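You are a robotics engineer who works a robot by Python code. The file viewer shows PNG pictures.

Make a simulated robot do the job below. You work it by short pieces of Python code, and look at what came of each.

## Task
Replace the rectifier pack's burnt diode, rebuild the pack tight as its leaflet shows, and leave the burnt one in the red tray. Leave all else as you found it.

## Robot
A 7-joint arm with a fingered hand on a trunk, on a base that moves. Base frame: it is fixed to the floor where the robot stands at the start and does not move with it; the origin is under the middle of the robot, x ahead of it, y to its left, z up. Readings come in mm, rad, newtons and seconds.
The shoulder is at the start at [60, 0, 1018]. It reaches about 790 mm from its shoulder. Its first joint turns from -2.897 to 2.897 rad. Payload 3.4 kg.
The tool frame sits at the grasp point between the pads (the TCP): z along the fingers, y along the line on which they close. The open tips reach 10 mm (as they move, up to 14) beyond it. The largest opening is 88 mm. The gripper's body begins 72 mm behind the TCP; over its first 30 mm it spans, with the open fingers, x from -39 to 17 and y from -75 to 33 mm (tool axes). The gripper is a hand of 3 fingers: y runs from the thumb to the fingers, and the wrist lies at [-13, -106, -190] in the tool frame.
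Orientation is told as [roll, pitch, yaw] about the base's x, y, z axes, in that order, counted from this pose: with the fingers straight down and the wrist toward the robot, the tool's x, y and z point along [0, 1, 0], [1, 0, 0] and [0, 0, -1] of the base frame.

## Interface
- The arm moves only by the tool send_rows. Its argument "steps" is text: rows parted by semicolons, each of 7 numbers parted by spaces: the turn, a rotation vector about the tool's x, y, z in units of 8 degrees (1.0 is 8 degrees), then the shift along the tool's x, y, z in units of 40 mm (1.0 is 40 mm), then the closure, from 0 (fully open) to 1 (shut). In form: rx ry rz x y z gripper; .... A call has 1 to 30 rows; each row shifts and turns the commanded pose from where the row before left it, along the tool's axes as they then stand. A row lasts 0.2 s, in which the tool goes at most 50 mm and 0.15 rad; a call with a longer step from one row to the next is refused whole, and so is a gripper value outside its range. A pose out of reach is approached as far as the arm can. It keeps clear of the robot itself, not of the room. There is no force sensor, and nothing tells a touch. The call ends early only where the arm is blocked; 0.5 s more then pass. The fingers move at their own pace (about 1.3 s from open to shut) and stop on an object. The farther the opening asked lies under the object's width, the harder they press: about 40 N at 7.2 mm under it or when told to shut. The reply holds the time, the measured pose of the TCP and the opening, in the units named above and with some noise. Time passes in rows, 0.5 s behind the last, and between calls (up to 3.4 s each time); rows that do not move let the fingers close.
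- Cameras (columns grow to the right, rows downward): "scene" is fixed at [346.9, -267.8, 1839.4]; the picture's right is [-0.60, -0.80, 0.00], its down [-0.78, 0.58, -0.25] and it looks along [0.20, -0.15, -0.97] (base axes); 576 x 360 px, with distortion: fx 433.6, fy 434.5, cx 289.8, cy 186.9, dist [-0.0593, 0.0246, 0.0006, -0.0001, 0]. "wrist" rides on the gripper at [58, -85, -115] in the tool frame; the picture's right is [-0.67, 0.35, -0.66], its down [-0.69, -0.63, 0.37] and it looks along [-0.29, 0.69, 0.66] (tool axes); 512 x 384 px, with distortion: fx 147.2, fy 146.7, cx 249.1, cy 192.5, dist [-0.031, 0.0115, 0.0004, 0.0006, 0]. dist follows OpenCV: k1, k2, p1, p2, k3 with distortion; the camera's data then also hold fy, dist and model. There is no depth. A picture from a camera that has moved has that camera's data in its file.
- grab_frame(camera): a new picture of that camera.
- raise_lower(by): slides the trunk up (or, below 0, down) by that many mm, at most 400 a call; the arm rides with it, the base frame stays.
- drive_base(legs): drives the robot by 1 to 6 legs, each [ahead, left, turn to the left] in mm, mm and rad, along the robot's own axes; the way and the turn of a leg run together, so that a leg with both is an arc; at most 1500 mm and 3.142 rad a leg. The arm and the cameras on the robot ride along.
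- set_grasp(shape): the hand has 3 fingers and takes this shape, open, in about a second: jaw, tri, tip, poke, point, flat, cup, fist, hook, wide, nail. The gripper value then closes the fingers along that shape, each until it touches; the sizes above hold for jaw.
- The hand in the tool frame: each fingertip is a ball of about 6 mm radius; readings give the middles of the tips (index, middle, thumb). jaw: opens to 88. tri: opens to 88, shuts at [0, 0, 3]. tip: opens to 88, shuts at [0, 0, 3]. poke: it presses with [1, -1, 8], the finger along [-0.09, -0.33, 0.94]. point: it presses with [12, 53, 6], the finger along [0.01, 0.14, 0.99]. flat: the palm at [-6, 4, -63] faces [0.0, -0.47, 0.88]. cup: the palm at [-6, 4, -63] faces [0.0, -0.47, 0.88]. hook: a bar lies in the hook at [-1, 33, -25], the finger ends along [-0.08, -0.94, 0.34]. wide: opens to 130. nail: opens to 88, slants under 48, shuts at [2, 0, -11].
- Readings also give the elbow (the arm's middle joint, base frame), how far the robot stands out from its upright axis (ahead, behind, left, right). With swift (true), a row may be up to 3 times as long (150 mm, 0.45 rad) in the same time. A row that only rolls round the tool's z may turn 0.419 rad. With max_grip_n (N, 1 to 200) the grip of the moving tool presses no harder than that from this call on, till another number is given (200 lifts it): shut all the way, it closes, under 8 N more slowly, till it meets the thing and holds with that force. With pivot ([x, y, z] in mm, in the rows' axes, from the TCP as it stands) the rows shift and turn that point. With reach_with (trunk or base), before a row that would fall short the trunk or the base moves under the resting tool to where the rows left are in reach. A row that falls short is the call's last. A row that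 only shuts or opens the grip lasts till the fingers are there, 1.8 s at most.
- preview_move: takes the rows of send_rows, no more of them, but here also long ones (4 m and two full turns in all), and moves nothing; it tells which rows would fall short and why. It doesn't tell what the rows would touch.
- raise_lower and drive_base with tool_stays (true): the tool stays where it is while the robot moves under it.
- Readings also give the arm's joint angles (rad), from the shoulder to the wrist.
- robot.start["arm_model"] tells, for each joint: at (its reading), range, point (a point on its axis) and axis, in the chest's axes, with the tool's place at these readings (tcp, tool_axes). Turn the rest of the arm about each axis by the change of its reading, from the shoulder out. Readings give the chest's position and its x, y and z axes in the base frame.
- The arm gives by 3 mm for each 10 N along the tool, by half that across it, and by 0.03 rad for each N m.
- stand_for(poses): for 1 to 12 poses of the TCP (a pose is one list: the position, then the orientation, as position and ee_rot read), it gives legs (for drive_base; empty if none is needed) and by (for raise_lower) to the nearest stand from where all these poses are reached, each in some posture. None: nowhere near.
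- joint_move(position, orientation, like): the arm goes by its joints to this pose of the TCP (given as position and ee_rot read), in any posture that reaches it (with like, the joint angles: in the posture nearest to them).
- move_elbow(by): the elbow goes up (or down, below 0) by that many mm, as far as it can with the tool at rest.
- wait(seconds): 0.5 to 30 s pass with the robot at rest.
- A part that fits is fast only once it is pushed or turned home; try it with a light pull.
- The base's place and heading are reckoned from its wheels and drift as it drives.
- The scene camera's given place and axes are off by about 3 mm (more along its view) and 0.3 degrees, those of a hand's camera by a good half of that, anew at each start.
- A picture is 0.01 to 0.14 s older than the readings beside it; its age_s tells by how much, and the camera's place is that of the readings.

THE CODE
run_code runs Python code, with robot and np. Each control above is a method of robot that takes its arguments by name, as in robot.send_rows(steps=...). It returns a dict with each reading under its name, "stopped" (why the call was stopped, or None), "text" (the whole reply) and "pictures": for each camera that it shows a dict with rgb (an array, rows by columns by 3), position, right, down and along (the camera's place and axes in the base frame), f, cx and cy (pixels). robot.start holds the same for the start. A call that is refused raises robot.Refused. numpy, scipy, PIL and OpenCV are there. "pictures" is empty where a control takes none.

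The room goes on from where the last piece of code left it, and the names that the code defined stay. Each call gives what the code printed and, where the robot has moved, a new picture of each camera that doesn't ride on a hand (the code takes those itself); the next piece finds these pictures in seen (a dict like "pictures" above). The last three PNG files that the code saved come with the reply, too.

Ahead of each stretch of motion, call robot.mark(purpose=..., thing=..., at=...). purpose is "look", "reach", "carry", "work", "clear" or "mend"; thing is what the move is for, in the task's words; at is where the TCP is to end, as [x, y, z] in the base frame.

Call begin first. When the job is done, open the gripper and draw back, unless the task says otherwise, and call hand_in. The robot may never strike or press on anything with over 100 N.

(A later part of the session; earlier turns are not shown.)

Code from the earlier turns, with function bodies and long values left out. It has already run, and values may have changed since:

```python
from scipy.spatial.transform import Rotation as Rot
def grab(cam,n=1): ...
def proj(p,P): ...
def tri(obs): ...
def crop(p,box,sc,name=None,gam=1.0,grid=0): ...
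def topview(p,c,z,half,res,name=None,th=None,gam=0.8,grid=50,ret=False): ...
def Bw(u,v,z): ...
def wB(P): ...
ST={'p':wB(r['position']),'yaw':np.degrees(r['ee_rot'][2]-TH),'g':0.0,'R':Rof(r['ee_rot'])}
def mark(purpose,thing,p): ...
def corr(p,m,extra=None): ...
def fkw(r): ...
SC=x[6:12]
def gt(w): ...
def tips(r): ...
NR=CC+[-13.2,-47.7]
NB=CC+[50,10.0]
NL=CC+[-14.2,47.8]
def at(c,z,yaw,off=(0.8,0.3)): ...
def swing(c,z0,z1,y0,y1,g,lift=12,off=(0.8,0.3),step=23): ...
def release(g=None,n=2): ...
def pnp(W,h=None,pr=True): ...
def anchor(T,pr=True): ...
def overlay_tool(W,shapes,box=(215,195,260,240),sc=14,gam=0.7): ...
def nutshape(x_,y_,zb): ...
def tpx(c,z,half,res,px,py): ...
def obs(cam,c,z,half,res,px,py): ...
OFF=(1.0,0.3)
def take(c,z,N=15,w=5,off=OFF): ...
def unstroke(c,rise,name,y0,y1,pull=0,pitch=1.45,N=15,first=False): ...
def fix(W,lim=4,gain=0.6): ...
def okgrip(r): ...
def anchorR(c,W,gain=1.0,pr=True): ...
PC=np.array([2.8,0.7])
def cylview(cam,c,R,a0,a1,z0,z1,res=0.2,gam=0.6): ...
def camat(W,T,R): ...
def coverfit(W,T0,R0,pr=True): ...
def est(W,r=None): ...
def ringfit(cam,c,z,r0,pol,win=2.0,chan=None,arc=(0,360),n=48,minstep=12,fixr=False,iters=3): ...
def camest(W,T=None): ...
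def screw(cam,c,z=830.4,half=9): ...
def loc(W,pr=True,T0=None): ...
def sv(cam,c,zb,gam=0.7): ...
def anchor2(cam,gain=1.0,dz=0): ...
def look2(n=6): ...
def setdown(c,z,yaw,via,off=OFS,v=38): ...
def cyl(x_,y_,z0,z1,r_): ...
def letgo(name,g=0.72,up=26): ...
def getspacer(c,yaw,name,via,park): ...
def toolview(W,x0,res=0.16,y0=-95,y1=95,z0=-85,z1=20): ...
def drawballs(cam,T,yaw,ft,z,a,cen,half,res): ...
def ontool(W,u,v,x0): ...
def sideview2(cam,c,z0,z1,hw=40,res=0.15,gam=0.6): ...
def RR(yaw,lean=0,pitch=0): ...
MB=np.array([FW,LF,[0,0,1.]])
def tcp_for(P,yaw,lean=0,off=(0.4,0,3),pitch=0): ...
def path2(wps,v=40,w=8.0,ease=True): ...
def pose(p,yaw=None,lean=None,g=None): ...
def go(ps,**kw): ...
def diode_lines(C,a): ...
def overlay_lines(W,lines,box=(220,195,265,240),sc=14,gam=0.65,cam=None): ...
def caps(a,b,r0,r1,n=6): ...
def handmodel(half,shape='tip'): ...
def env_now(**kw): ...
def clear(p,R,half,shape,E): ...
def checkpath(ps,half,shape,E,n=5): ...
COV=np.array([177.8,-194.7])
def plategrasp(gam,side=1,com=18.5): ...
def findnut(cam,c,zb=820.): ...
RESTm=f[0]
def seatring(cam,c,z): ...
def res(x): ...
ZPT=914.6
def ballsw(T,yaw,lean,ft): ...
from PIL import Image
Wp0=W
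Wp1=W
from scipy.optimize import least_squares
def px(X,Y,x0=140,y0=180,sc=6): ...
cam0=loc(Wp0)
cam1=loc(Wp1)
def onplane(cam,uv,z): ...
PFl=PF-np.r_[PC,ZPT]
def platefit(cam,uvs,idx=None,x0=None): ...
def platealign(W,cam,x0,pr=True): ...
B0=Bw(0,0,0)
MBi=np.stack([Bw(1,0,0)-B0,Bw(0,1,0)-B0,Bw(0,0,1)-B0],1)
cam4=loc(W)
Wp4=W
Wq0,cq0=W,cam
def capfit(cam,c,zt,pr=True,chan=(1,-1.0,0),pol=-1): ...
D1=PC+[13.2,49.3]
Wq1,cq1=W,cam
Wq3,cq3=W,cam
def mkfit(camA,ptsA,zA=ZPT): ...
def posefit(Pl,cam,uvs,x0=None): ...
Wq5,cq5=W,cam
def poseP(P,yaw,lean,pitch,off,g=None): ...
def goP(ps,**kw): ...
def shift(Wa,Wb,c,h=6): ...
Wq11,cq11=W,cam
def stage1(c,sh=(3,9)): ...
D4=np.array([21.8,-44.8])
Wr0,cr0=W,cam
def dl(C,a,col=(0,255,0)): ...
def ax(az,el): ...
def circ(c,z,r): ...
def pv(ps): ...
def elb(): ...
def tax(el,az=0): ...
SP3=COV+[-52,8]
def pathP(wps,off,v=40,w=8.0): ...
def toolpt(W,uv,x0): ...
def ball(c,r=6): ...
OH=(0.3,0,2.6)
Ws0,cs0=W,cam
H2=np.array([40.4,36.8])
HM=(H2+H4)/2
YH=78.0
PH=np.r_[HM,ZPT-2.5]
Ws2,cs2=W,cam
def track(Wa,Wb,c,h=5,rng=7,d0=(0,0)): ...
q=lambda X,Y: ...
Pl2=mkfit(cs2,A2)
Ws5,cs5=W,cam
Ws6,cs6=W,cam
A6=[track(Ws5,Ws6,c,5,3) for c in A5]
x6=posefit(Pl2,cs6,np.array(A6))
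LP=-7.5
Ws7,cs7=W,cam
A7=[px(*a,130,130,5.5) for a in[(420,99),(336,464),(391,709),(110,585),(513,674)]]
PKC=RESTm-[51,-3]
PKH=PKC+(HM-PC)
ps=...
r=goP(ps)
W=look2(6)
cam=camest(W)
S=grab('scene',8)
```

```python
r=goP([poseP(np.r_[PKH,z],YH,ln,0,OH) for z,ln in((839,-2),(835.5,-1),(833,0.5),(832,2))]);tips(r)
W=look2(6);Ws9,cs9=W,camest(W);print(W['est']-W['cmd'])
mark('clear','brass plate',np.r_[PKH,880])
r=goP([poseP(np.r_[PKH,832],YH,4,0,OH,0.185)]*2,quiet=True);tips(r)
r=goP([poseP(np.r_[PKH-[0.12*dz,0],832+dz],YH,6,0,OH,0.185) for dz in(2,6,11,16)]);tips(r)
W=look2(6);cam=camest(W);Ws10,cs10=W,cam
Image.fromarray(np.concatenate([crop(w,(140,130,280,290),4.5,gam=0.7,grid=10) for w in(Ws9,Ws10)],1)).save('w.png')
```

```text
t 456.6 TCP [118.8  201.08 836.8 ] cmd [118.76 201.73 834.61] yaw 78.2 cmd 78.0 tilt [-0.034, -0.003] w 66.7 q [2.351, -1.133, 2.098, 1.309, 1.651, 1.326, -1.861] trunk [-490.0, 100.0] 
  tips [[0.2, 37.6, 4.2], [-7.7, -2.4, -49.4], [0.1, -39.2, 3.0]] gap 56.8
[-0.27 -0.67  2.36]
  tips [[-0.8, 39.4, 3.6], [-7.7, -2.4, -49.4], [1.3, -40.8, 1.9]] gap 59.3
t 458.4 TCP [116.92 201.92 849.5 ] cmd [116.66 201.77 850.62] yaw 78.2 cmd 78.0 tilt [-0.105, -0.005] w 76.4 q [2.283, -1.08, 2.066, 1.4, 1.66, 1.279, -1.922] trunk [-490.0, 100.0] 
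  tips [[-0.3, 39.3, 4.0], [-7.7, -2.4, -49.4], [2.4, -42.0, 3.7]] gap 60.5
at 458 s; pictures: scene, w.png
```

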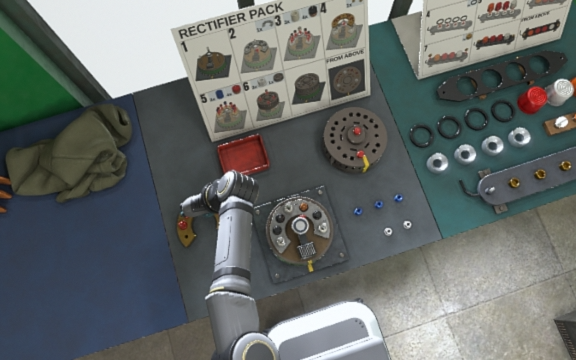

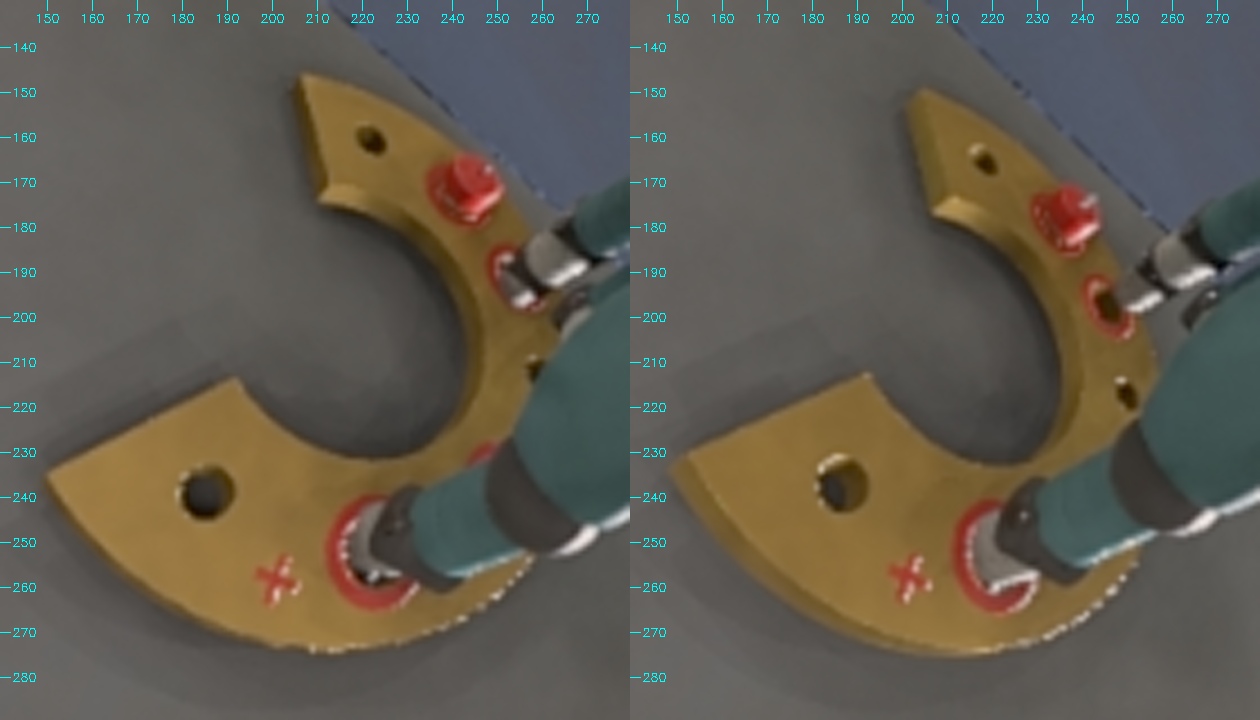

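```python
Image.fromarray(np.concatenate([crop(w,(205,228,250,273),10,gam=0.7) for w in(Ws0,Ws9,Ws10)],1)).save('w.png')
def posefit2(Pl,cam,uvs,x0):
    def f(x):
        P=Pl@Rot.from_rotvec(x[3:]).as_matrix().T+x[:3]
        return (proj(cam,P@MBi.T+B0)-uvs).ravel()
    s=least_squares(f,x0);x=s.x;print('plate',x[:3],'rot',np.degrees(x[3:]),'res %.2f'%np.std(s.fun));return x
def inplate(x,P): return (np.array(P)-x[:3])@Rot.from_rotvec(x[3:]).as_matrix()
Pl3=np.r_[Pl2,[np.r_[NR-PC,0],np.r_[NL-PC,0],np.r_[H2-PC,0],np.r_[NB-PC,0]]]
q=lambda X,Y:px(X-630*(X>630),Y,140,130,4.5)
A9=[q(*a) for a in[(303,73),(238,378),(277,579),(47,475),(374,553),(207,492),(370,139),(513,276)]]
A10=[q(*a) for a in[(924,88),(868,373),(909,579),(686,456),(996,556),(842,483),(985,158),(1108,305),(1127,394)]]
x9=posefit2(Pl3[:8],cs9,np.array(A9),np.r_[PKC,832,0,-0.13,0]);x10=posefit2(Pl3,cs10,np.array(A10),x9)
print(inplate(x9,ballsw(Ws9['est'],YH,2,[[0.2,37.6,4],[0.1,-39.2,2.6]])))
print(inplate(x10,ballsw(Ws10['est'],YH,6,[[-0.3,39.3,3.5],[1.8,-42,3]])),Pl3[4])
```

```text
plate [ 89.   205.99 832.86] rot [-1.73 -5.38  0.39] res 0.43
plate [ 87.68 206.   839.54] rot [-10.19  -0.58  -1.53] res 0.38
[[ 37.35  31.65  -2.44]
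 [ 21.02 -43.4   -1.79]]
[[ 37.04  33.81  12.34]
 [ 20.08 -44.57  -1.23]] [ 19.47 -46.27   0.  ]
at 458 s; pictures: w.png
```

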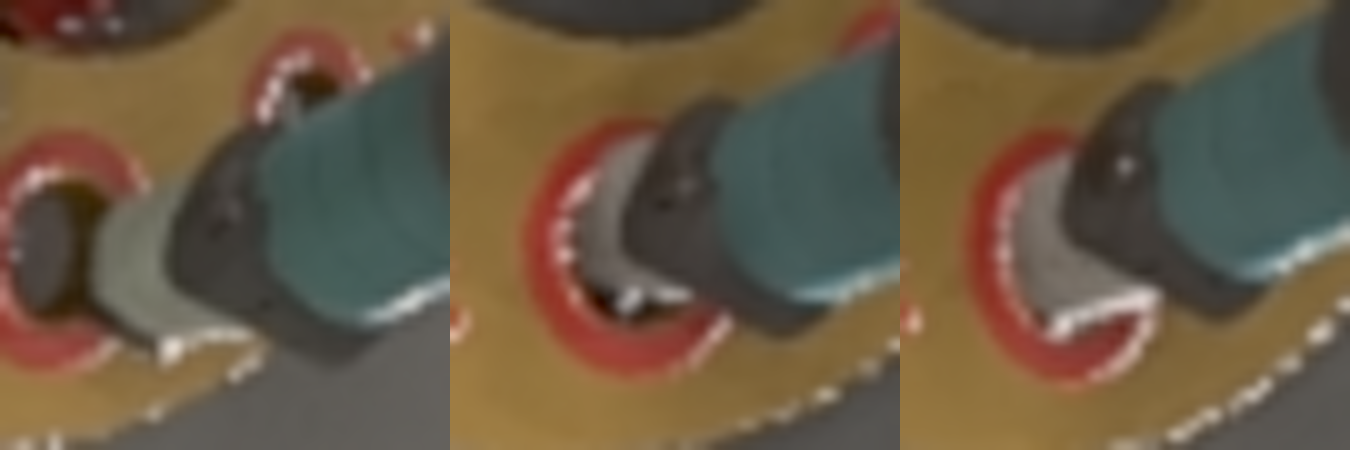

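```python
OTH=(1.5,-42,3);PT_=ST['p']+MB@ST['R']@np.array(OTH);print(PT_)
mark('mend','brass plate (thumb wedged in its seat)',PT_+[0,40,20])
ps=[poseP(PT_+[dx,0,dz],YH,6,pt,OTH) for dx,dz,pt in((0.3,-4,-4),(0.8,-8,-9),(1.2,-11,-14),(1.2,-10,-17),(0.8,-6,-18),(0.2,-1,-18),(-0.3,4,-18))]
print(pv(ps));checkpath(ps,41,'tip',env_now(nR=None,low=(PC,66,880,910)))
r=goP(ps);tips(r)
W=look2(6);cam=camest(W);Ws11,cs11=W,cam
crop(W,(130,140,280,300),6,'w.png',gam=0.7,grid=10);
```

```text
[106.78 160.93 847.48]
every row is in reach
  clearance [(('thumb', 'table'), 11.2, 2), (('camera', 'low'), 13.2, 3), (('camera', 'studL'), 22.9, 6), (('wrist', 'studB'), 23.5, 3), (('index', 'table'), 23.6, 0)]
t 460.4 TCP [114.21 198.75 867.8 ] cmd [114.43 199.13 867.38] yaw 80.1 cmd 78.0 tilt [-0.108, -0.315] w 73.7 q [2.379, -1.047, 2.131, 1.51, 1.908, 1.445, -2.15] trunk [-490.0, 100.0] 
  tips [[0.0, 39.6, 3.7], [-8.6, -3.1, -45.1], [-0.3, -41.4, 3.3]] gap 59.6
at 460 s; pictures: scene, w.png
```

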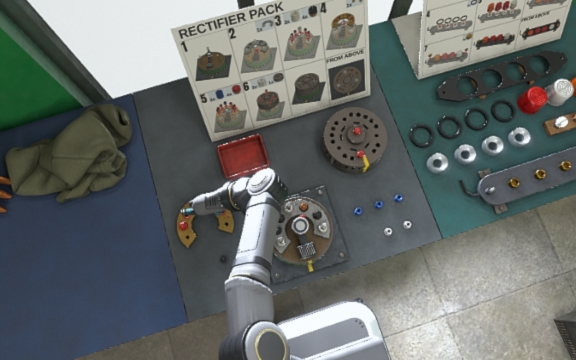

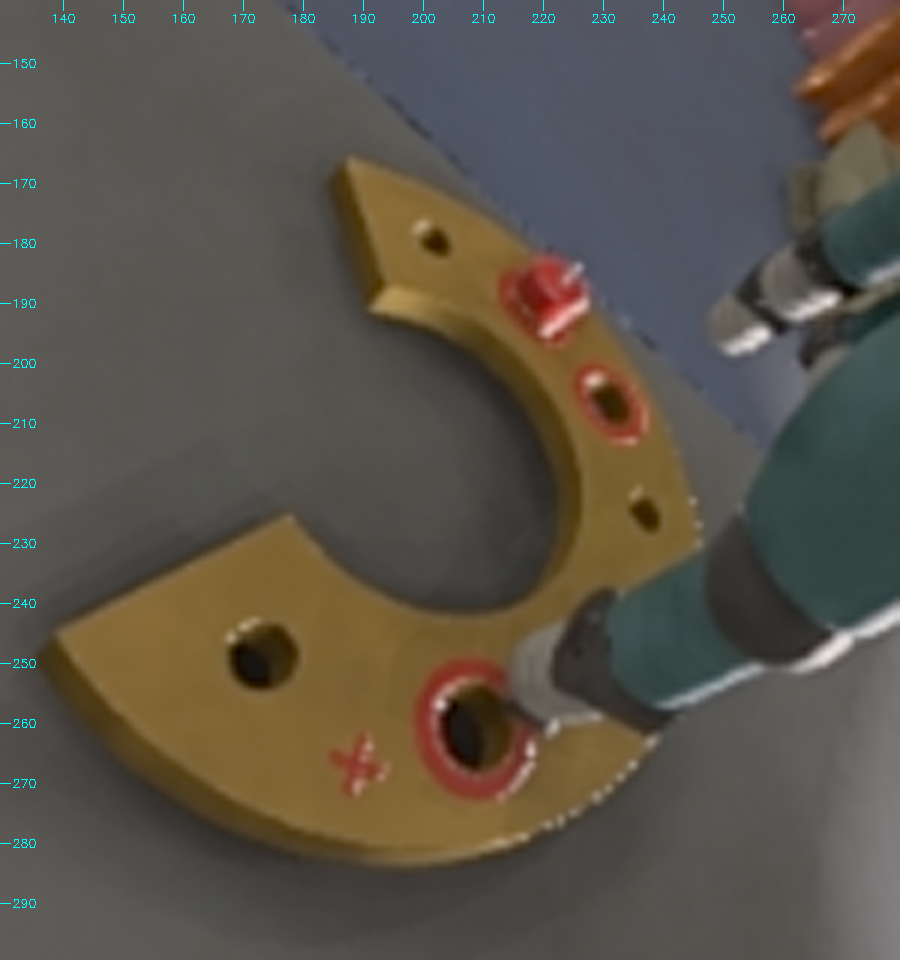

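```python
A11=[px(*a,130,140,6) for a in[(349,156),(290,514),(359,765),(56,636),(476,729),(263,655),(433,240),(611,404),(646,513)]]
xPK=posefit2(Pl3,cs11,np.array(A11),x9)
Rp=Rot.from_rotvec(xPK[3:]).as_matrix();print([Rp@Pl3[i]+xPK[:3] for i in(4,7)])
# lower plate top from the corner seen in several views
for cam_,uv in((cs2,px(340,91,140,130,5.3)),(cs5,px(331,241,140,130,6)),(cs7,px(313,294,130,130,5.5)),(cq1,px(72,153,165,190,5))):
    print([np.round(onplane(cam_,uv,z)-np.r_[PC,0],1) for z in(888,891,894)])
X,res=tri([(cs2,*px(340,91,140,130,5.3)),(cs5,*px(331,241,140,130,6)),(cs7,*px(313,294,130,130,5.5)),(cq1,*px(78,150,165,190,5)),(cq3,*px(50,172,165,190,5))]);print(wB(X),res)
X,res=tri([(cs2,*px(20,556,140,130,5.3)),(cs5,*px(42,712,140,130,6)),(cs7,*px(66,686,130,130,5.5)),(cq1,*px(95,858,165,190,5))]);print(wB(X),res)
def dlp(C,az,el): return dl(np.array(C,float),ax(az,el))
CP=np.r_[PC+[24.5,-9],888]
ims=[]
for w,c_ in((Wp1,cam1),(Wp4,cam4),(Ws0,cs0),(Ws2,cs2),(Ws5,cs5),(Wr0,cr0)):
    u=proj(c_,Bw(*CP)).astype(int);ims.append(overlay_lines(w,dlp(CP,10,0),(u[0]-16,u[1]-16,u[0]+16,u[1]+16),12,0.6,c_))
Image.fromarray(np.concatenate([np.concatenate(ims[:3],1),np.concatenate(ims[3:],1)],0)).save('w.png')
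```

```text
plate [ 87.32 203.45 833.71] rot [-0.17 -7.72  0.45] res 0.37
[array([106.98, 157.34, 836.49]), array([124.31, 239.85, 838.63])]
[array([-37.8,  55.3, 888. ]), array([-38.4,  52.3, 891. ]), array([-39. ,  49.3, 894. ])]
[array([-38.7,  56.1, 888. ]), array([-38.5,  53.6, 891. ]), array([-38.2,  51.1, 894. ])]
[array([-38.3,  55.2, 888. ]), array([-38.1,  53.2, 891. ]), array([-38. ,  51.2, 894. ])]
[array([-38. ,  54.7, 888. ]), array([-39.,  54., 891.]), array([-40. ,  53.2, 894. ])]
[-35.3   54.55 890.25] [array([ 0.37, -0.31]), array([0.17, 0.34]), array([ 0.08, -0.03]), array([-0.5 ,  0.87]), array([-0.12, -0.51])]
[-34.35 -53.57 889.26] [array([-0.36, -0.19]), array([-0.1 ,  0.49]), array([ 0.14, -0.38]), array([ 0.34, -0.13])]
at 460 s; pictures: w.png
```

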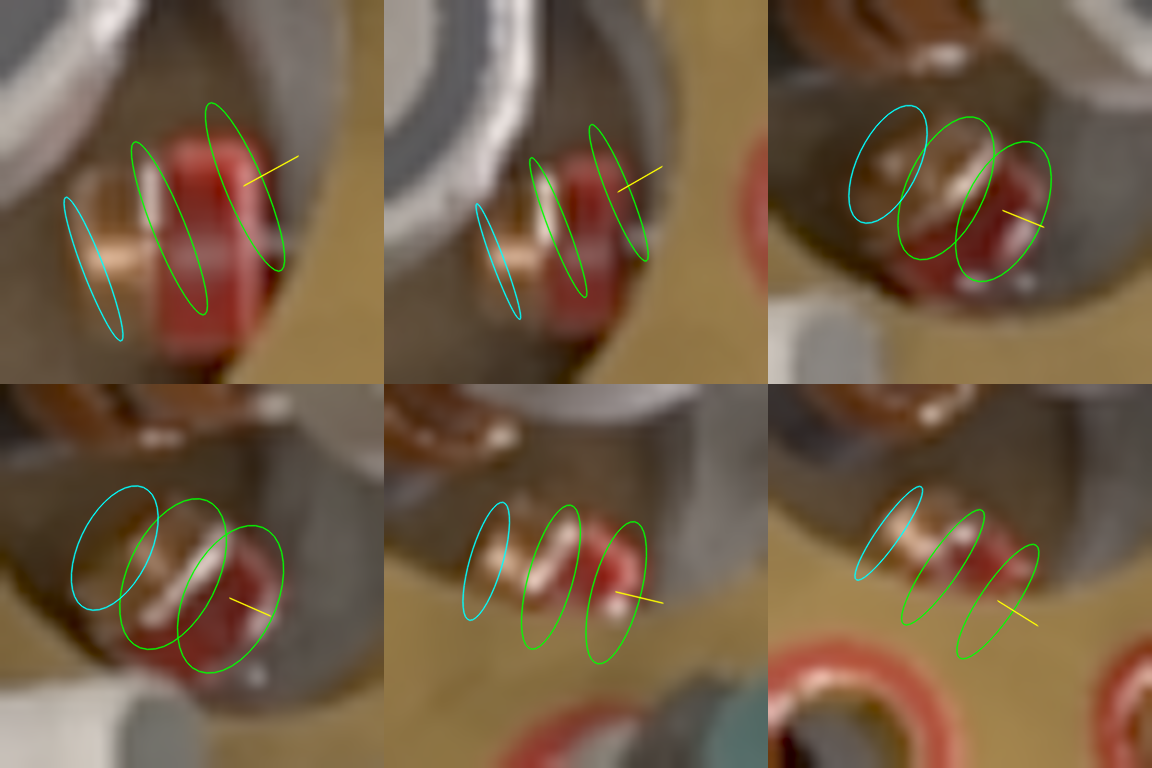

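```python
def seated(c,zt,h=8.0,x=None,r=7.2):
    L=[(circ(c,zt,10.6),(255,255,255)),(circ(c,zt+h,r),(0,255,0)),(circ(c,zt+h-7,r),(0,255,255)),(np.array([np.r_[c,zt+h],np.r_[c,zt+h+5]]),(255,255,0))]
    if x is not None:
        R_=Rot.from_rotvec(x[3:]).as_matrix();L=[(P@R_.T+x[:3],col) for P,col in L]
    return L
def ovl(w,c_,L,P,h=13,sc=14,gam=0.7):
    u=np.round(proj(c_,Bw(*P))).astype(int);return overlay_lines(w,L,(u[0]-h,u[1]-h,u[0]+h,u[1]+h),sc,gam,c_)
D1l=np.array([13.0,49.2])
ims=[ovl(Wp0,cam0,seated(PC+PFl[7,:2],ZPT),np.r_[D1,ZPT+4]),ovl(Ws2,cs2,seated(PC+D1l,ZPT),np.r_[D1,ZPT+4]),ovl(Ws11,cs11,seated(D1l,0,x=xPK),Rp@np.r_[D1l,4]+xPK[:3]),
     ovl(Wq0,cq0,seated([22.77,-44.93],ZPT),np.r_[D4,ZPT+4]),ovl(Wq5,cq5,seated([22.9,-44.8],ZPT),np.r_[D4,ZPT+4]),ovl(Wq11,cq11,seated([21.9,-44.8],ZPT),np.r_[D4,ZPT+4])]
Image.fromarray(np.concatenate([np.concatenate(ims[:3],1),np.concatenate(ims[3:],1)],0)).save('a.png')
def dl2(C,a):
    L=dl(C,a);a=np.array(a);return L
CP=np.r_[PC+[24.3,-12],888.5]
ims=[ovl(w,c_,dlp(CP,-18,0),CP,16,12,0.6) for w,c_ in((Wp1,cam1),(Wp4,cam4),(Ws0,cs0),(Ws2,cs2),(Ws5,cs5),(Wr0,cr0))]
Image.fromarray(np.concatenate([np.concatenate(ims[:3],1),np.concatenate(ims[3:],1)],0)).save('w.png')
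```

```text
at 460 s; pictures: a.png, w.png
```

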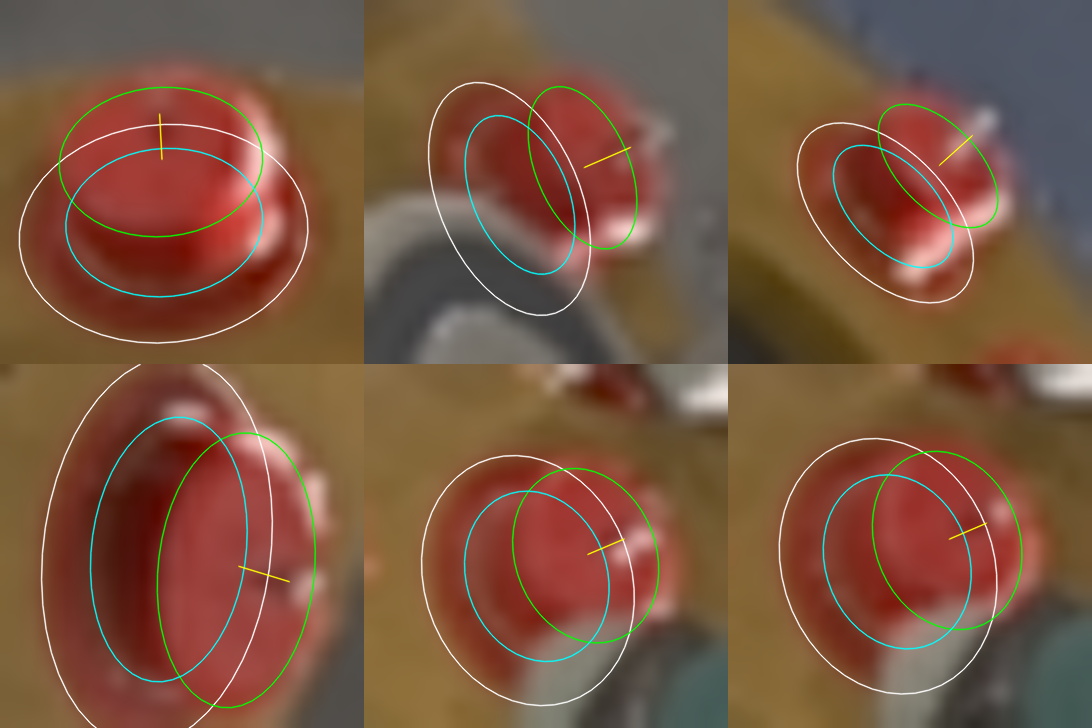

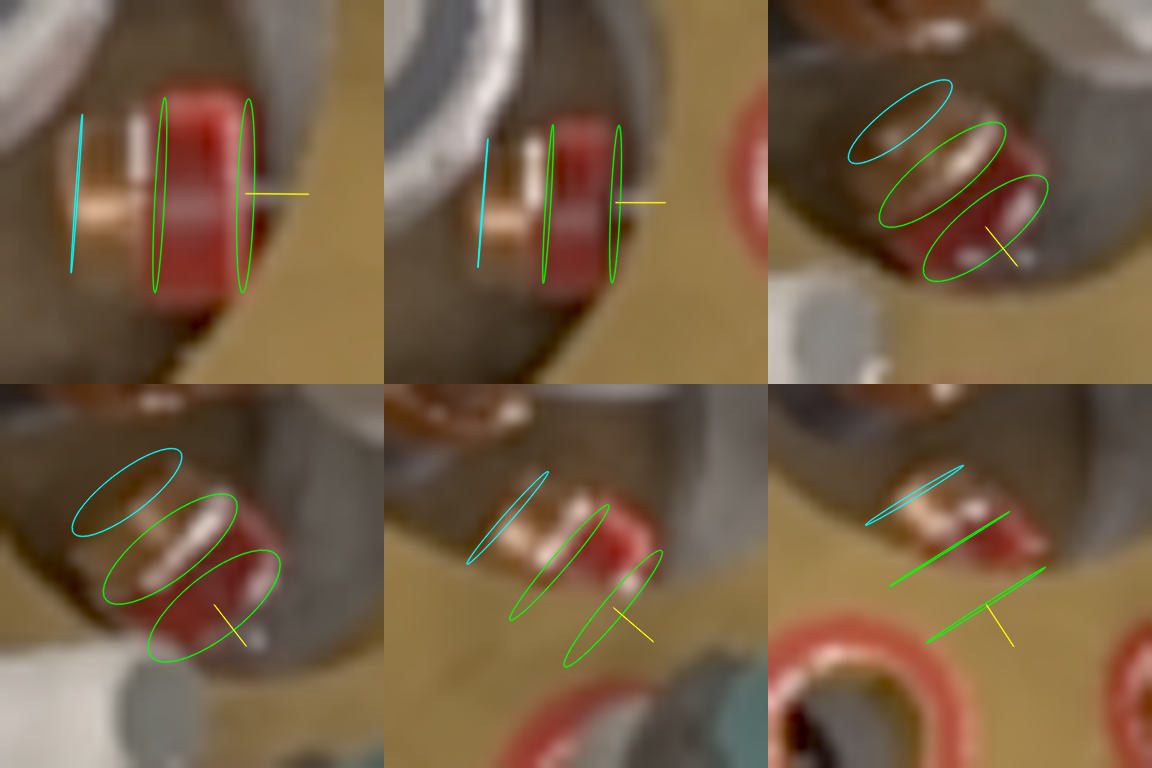

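```python
ZLP=889.7;B3=PC+[45.3,-22.5];YB=36
mark('reach','burnt diode',at(B3,ZLP+9,YB,OFF))
r=robot.set_grasp(shape='tri');LAST=r;ST['g']=0
O0=(1.0,0.3,0)
EL=env_now(nR=None,low=(PC,66,880,ZLP),cR=(NR,8.7,880,908.6),cB=(NB,8.7,880,908.6),cL=(NL,8.7,880,908.6),b4=(PC+[20,-46],7.5,880,903),b2=(PC+[37,35.5],7.5,880,903),b1=(PC+[13,49],7.5,880,903),
   pit=(PC+[22,-11],9,880,899),brass=(xPK[:2],66,820,845),dk=(COV,8,889,909),d3=(SP3,8,874,895),spare=((-2,187),8,820,840))
ps=pathP([(np.r_[113,180,915],72,3,-11,0.3),(np.r_[95,70,975],52,0,0,0.74),(np.r_[B3+[6,0],968],YB,0,0,0.76),(np.r_[B3,940],YB,0,0,0.76),(np.r_[B3,ZLP+27],YB,0,0,0.76,15)],O0)
print(len(ps),pv(ps));checkpath(ps[3:],17,'tri',EL);checkpath([poseP(np.r_[B3,ZLP+8],YB,0,0,O0)],16.5,'tri',EL,7)
r=goP(ps);tips(r)
W=look2(8);cam=loc(W);Wb0,cb0=W,cam
topview(cam,Bw(*PC,0),ZLP,80,0.16,'t.png',grid=20)
Image.fromarray(overlay_lines(W,seated(B3,ZLP,9.5,r=7.5)+seated(PC+[20,-46],ZLP,9.5,r=7.5),(185,190,265,270),12,0.6,cam)).save('w.png')
```

```text
11 every row is in reach
  clearance [(('index', 'studB'), 5.5, 7), (('index', 'cB'), 5.8, 7), (('thumb', 'b4'), 8.9, 7), (('thumb', 'pit'), 15.5, 7), (('thumb', 'bearing'), 18.0, 7)]
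  clearance [(('index', 'low'), -0.8, 0), (('middle', 'low'), -0.8, 0), (('thumb', 'b4'), -0.8, 0), (('thumb', 'low'), -0.6, 0), (('index', 'cB'), 1.8, 0), (('index', 'studB'), 3.9, 0), (('index', 'housing'), 7.9, 0)]
t 463.9 TCP [ 49.1  -24.24 916.6 ] cmd [ 48.45 -22.79 916.7 ] yaw 36.2 cmd 36.0 tilt [0.0, -0.008] w 21.9 q [2.272, -0.843, 1.672, 1.965, 1.585, 1.307, -1.772] trunk [-490.0, 100.0] 
  tips [[7.3, 16.1, 3.6], [-6.6, 15.6, 3.8], [-0.1, -16.7, 3.2]] gap 32.5
  loc [ 47.44 -22.75 917.3 ] vs cmd [-1.01  0.04  0.6 ] vs est [-0.96  0.85  0.  ] [(np.float64(9.74), 48), (np.float64(14.64), 48)]
at 464 s; pictures: scene, t.png, w.png
```

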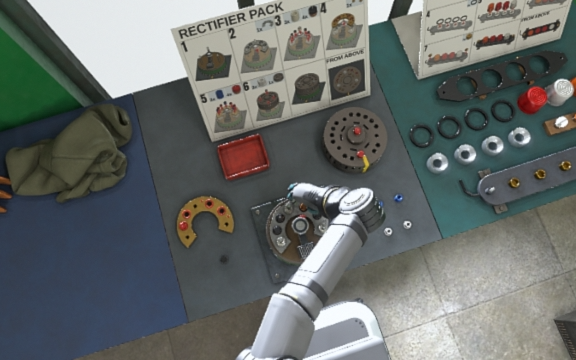

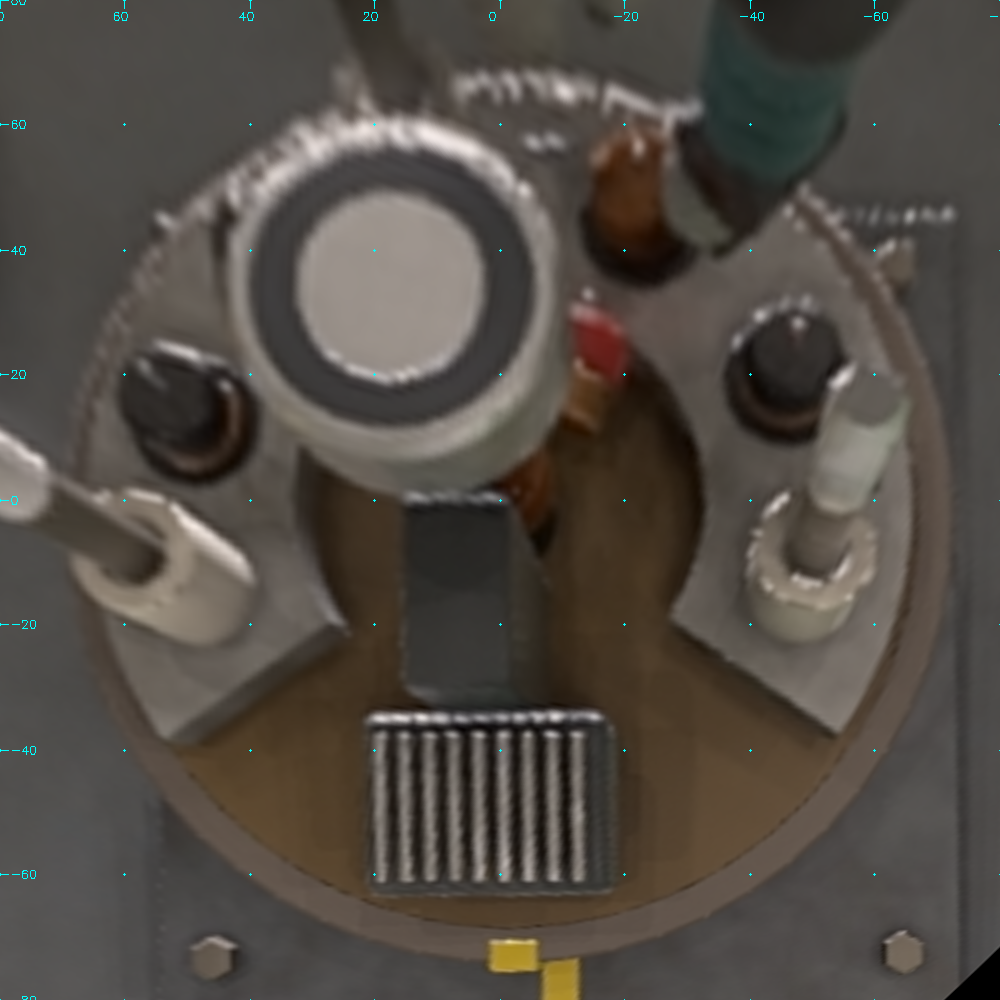

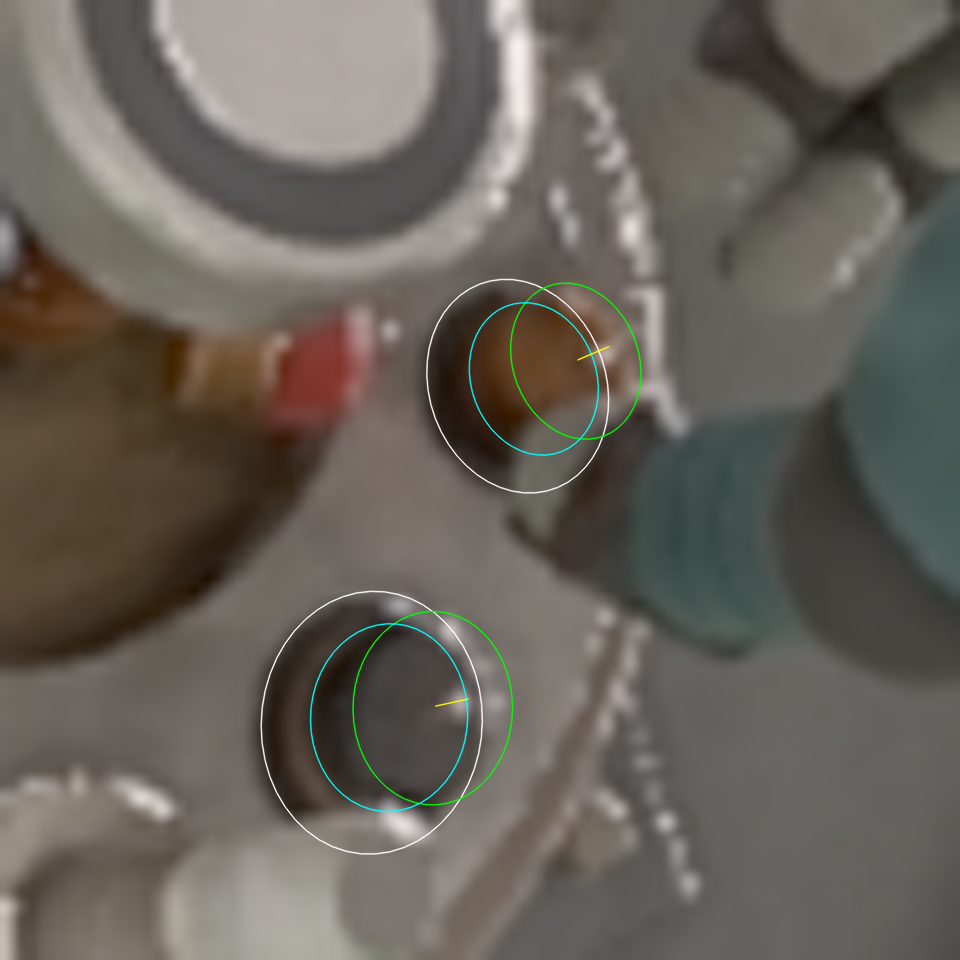

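```python
anchor2(cam,0.9)
B3=B3+[0,-0.2];ZG=ZLP+7.8
r=goP([poseP(np.r_[B3,z],YB,0,0,O0) for z in(ZG+12,ZG+5,ZG+1,ZG)],quiet=True)
r=goP([poseP(np.r_[B3,ZG],YB,0,0,O0,gt(4))]*2,max_grip_n=12);tips(r)
W=look2(6);cam=loc(W);Wb1,cb1=W,cam
mark('work','burnt diode',np.r_[B3,ZG+11])
r=goP([poseP(np.r_[B3,ZG+dz],YB,0,0,O0) for dz in(2,5,8,11)]);tips(r)
W=look2(6);cam=loc(W);Wb2,cb2=W,cam
Image.fromarray(np.concatenate([crop(w,(175,185,275,295),6.5,gam=0.6,grid=10) for w in(Wb1,Wb2)],1)).save('w.png')
topview(cam,Bw(*PC,0),ZLP,80,0.16,'t.png',grid=20);
```

```text
t 466.2 TCP [ 48.09 -24.69 899.8 ] cmd [ 48.45 -22.99 897.5 ] yaw 36.2 cmd 36.0 tilt [0.001, -0.002] w 10.7 q [2.299, -0.864, 1.719, 1.974, 1.616, 1.286, -1.803] trunk [-490.0, 100.0] 
  tips [[8.7, 8.6, 3.1], [-7.6, 8.2, 2.0], [-0.6, -13.1, 2.8]] gap 21.5
  loc [ 47.42 -23.69 899.65] vs cmd [-1.02 -0.7   2.15] vs est [0.04 0.48 0.  ] [(np.float64(9.63), 48), (np.float64(14.56), 46)]
t 467.6 TCP [ 48.52 -23.48 906.9 ] cmd [ 48.45 -22.99 908.5 ] yaw 36.2 cmd 36.0 tilt [-0.002, -0.007] w 7.5 q [2.29, -0.852, 1.703, 1.97, 1.602, 1.292, -1.792] trunk [-490.0, 100.0] 
  tips [[7.2, 8.5, 3.0], [-9.1, 7.9, 1.9], [0.3, -11.6, 2.6]] gap 19.8
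  loc [ 47.69 -23.32 907.49] vs cmd [-0.75 -0.33 -1.01] vs est [-0.56  0.36  0.  ] [(np.float64(9.76), 48), (np.float64(14.73), 48)]
at 468 s; pictures: scene, w.png, t.png
```

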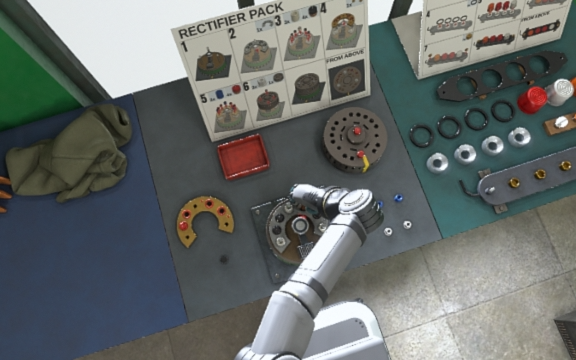

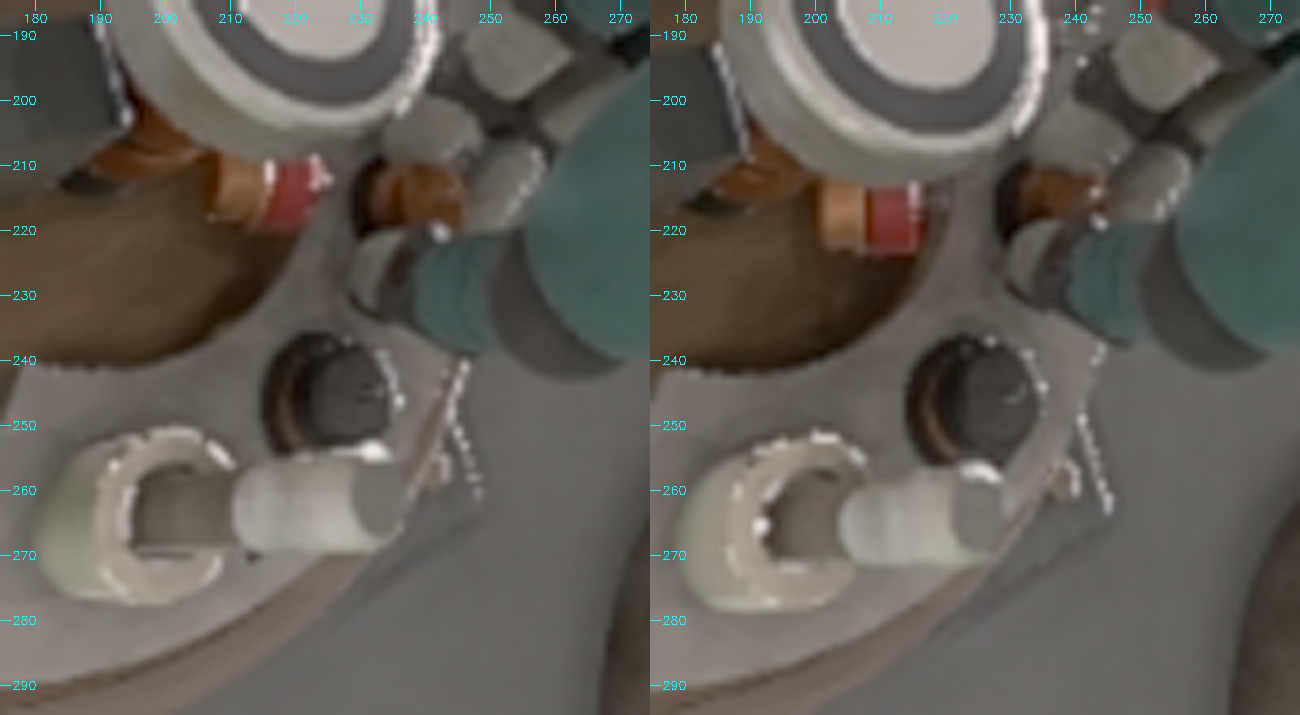

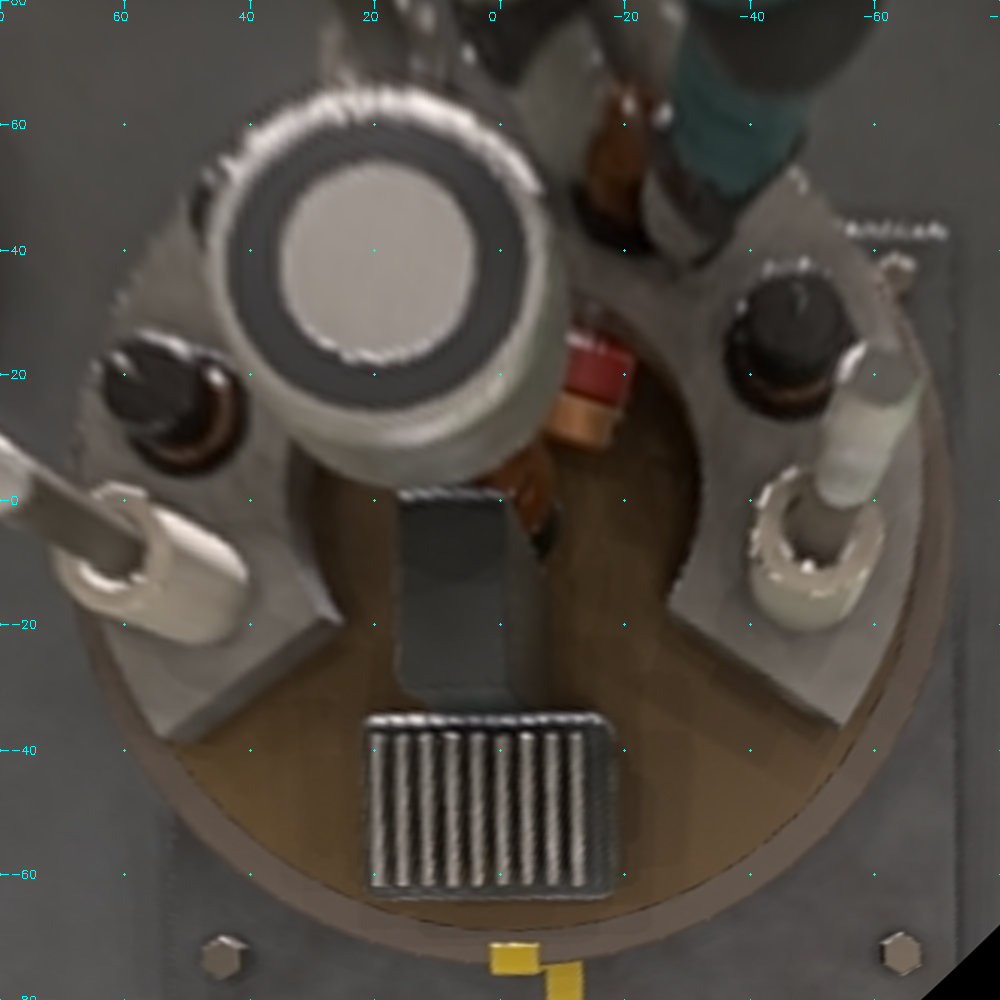

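```python
OP=(0,-12,9)
r=goP([poseP(np.r_[B3,ZG+dz],YB,0,0,O0) for dz in(7,3,0.5,-0.3)],quiet=True)
PV=ST['p']+MB@ST['R']@np.array(OP)
ps=[poseP(PV,YB,0,pt,OP) for pt in(-3,-6,-9,-12,-14)]
print(pv(ps));checkpath(ps[-1:],11,'tri',EL,6)
r=goP(ps);tips(r)
W=look2(6);cam=loc(W);Wb3,cb3=W,cam
Image.fromarray(np.concatenate([crop(w,(215,190,270,245),11,gam=0.55,grid=10) for w in(Wb1,Wb3)],1)).save('w.png')
topview(cam,Bw(*PC,0),ZLP,80,0.16,'t.png',grid=20);
```

```text
every row is in reach
  clearance [(('thumb', 'b4'), -1.7, 0), (('thumb', 'low'), -1.0, 0), (('index', 'low'), 3.8, 0), (('middle', 'low'), 3.8, 0), (('index', 'cB'), 6.9, 0), (('thumb', 'housing'), 7.7, 0)]
t 470.2 TCP [ 46.66 -26.35 902.2 ] cmd [ 46.4  -24.47 899.84] yaw 36.1 cmd 36.0 tilt [0.001, -0.242] w 8.2 q [2.374, -0.773, 1.796, 2.11, 1.822, 1.328, -2.053] trunk [-490.0, 100.0] 
  tips [[7.9, 9.5, 3.3], [-7.8, 7.9, 2.4], [-0.2, -9.3, 1.3]] gap 18.0
  loc [ 45.36 -25.74 902.19] vs cmd [-1.04 -1.27  2.35] vs est [-1.12  1.03  0.  ] [(np.float64(9.9), 48), (np.float64(14.61), 48)]
at 470 s; pictures: scene, w.png, t.png
```

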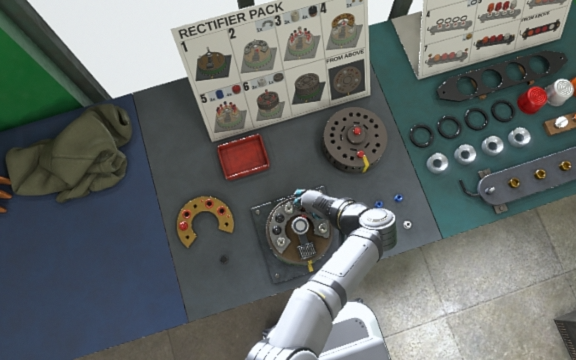

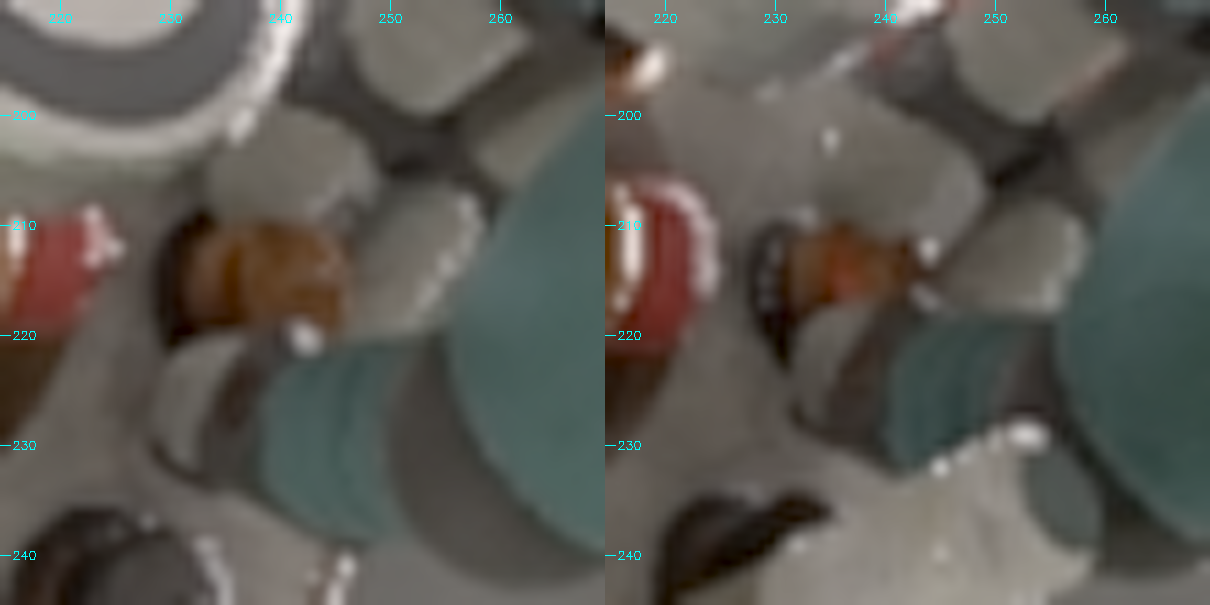

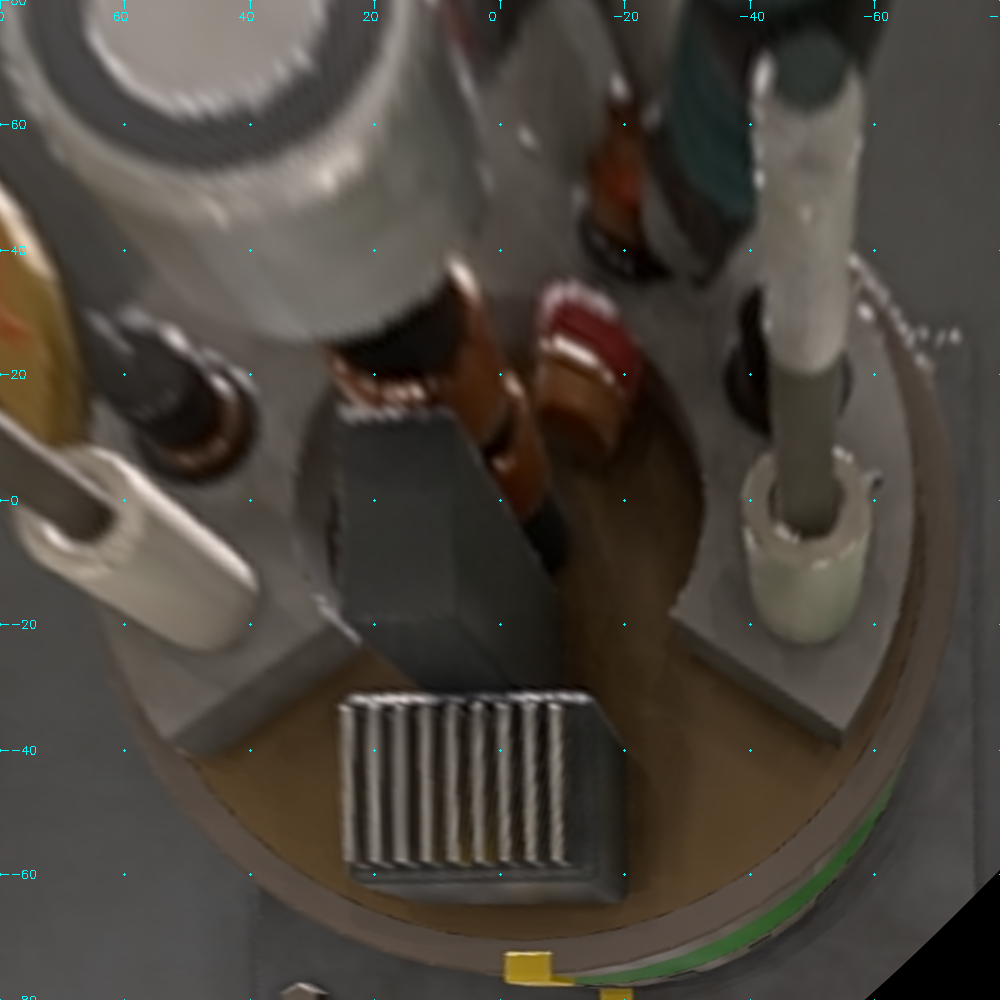

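```python
OCp=(1,0.3,4);PCp=ST['p']+MB@ST['R']@np.array(OCp);print(PCp,B3)
tgt=np.r_[B3,PCp[2]]
ps=[poseP(PCp+(tgt-PCp)*k+[0,0,dz],YB,0,pt,OCp) for dz,pt,k in((2,-12,0.2),(4.5,-9,0.5),(8,-6,0.8),(12,-4,1))]
r=goP(ps,max_grip_n=9);tips(r)
W=look2(6);cam=loc(W);Wb4,cb4=W,cam
Image.fromarray(np.concatenate([crop(w,(210,190,265,245),11,gam=0.55,grid=10) for w in(Wb3,Wb4)],1)).save('w.png')
topview(cam,Bw(*PC,0),ZLP,80,0.16,'t.png',grid=20);
```

```text
[ 46.83 -22.93 896.03] [ 48.1 -22. ]
t 471.3 TCP [ 50.28 -25.2  910.3 ] cmd [ 48.22 -23.15 912.  ] yaw 35.9 cmd 36.0 tilt [0.001, -0.068] w 7.9 q [2.3, -0.812, 1.716, 2.004, 1.641, 1.286, -1.845] trunk [-490.0, 100.0] 
  tips [[8.7, 8.3, 3.0], [-7.3, 6.6, 3.0], [-0.2, -11.2, 2.4]] gap 18.6
  loc [ 48.18 -23.88 910.84] vs cmd [-0.04 -0.73 -1.16] vs est [-1.64  0.95  0.  ] [(np.float64(9.81), 48), (np.float64(14.66), 48)]
at 471 s; pictures: scene, w.png, t.png
```

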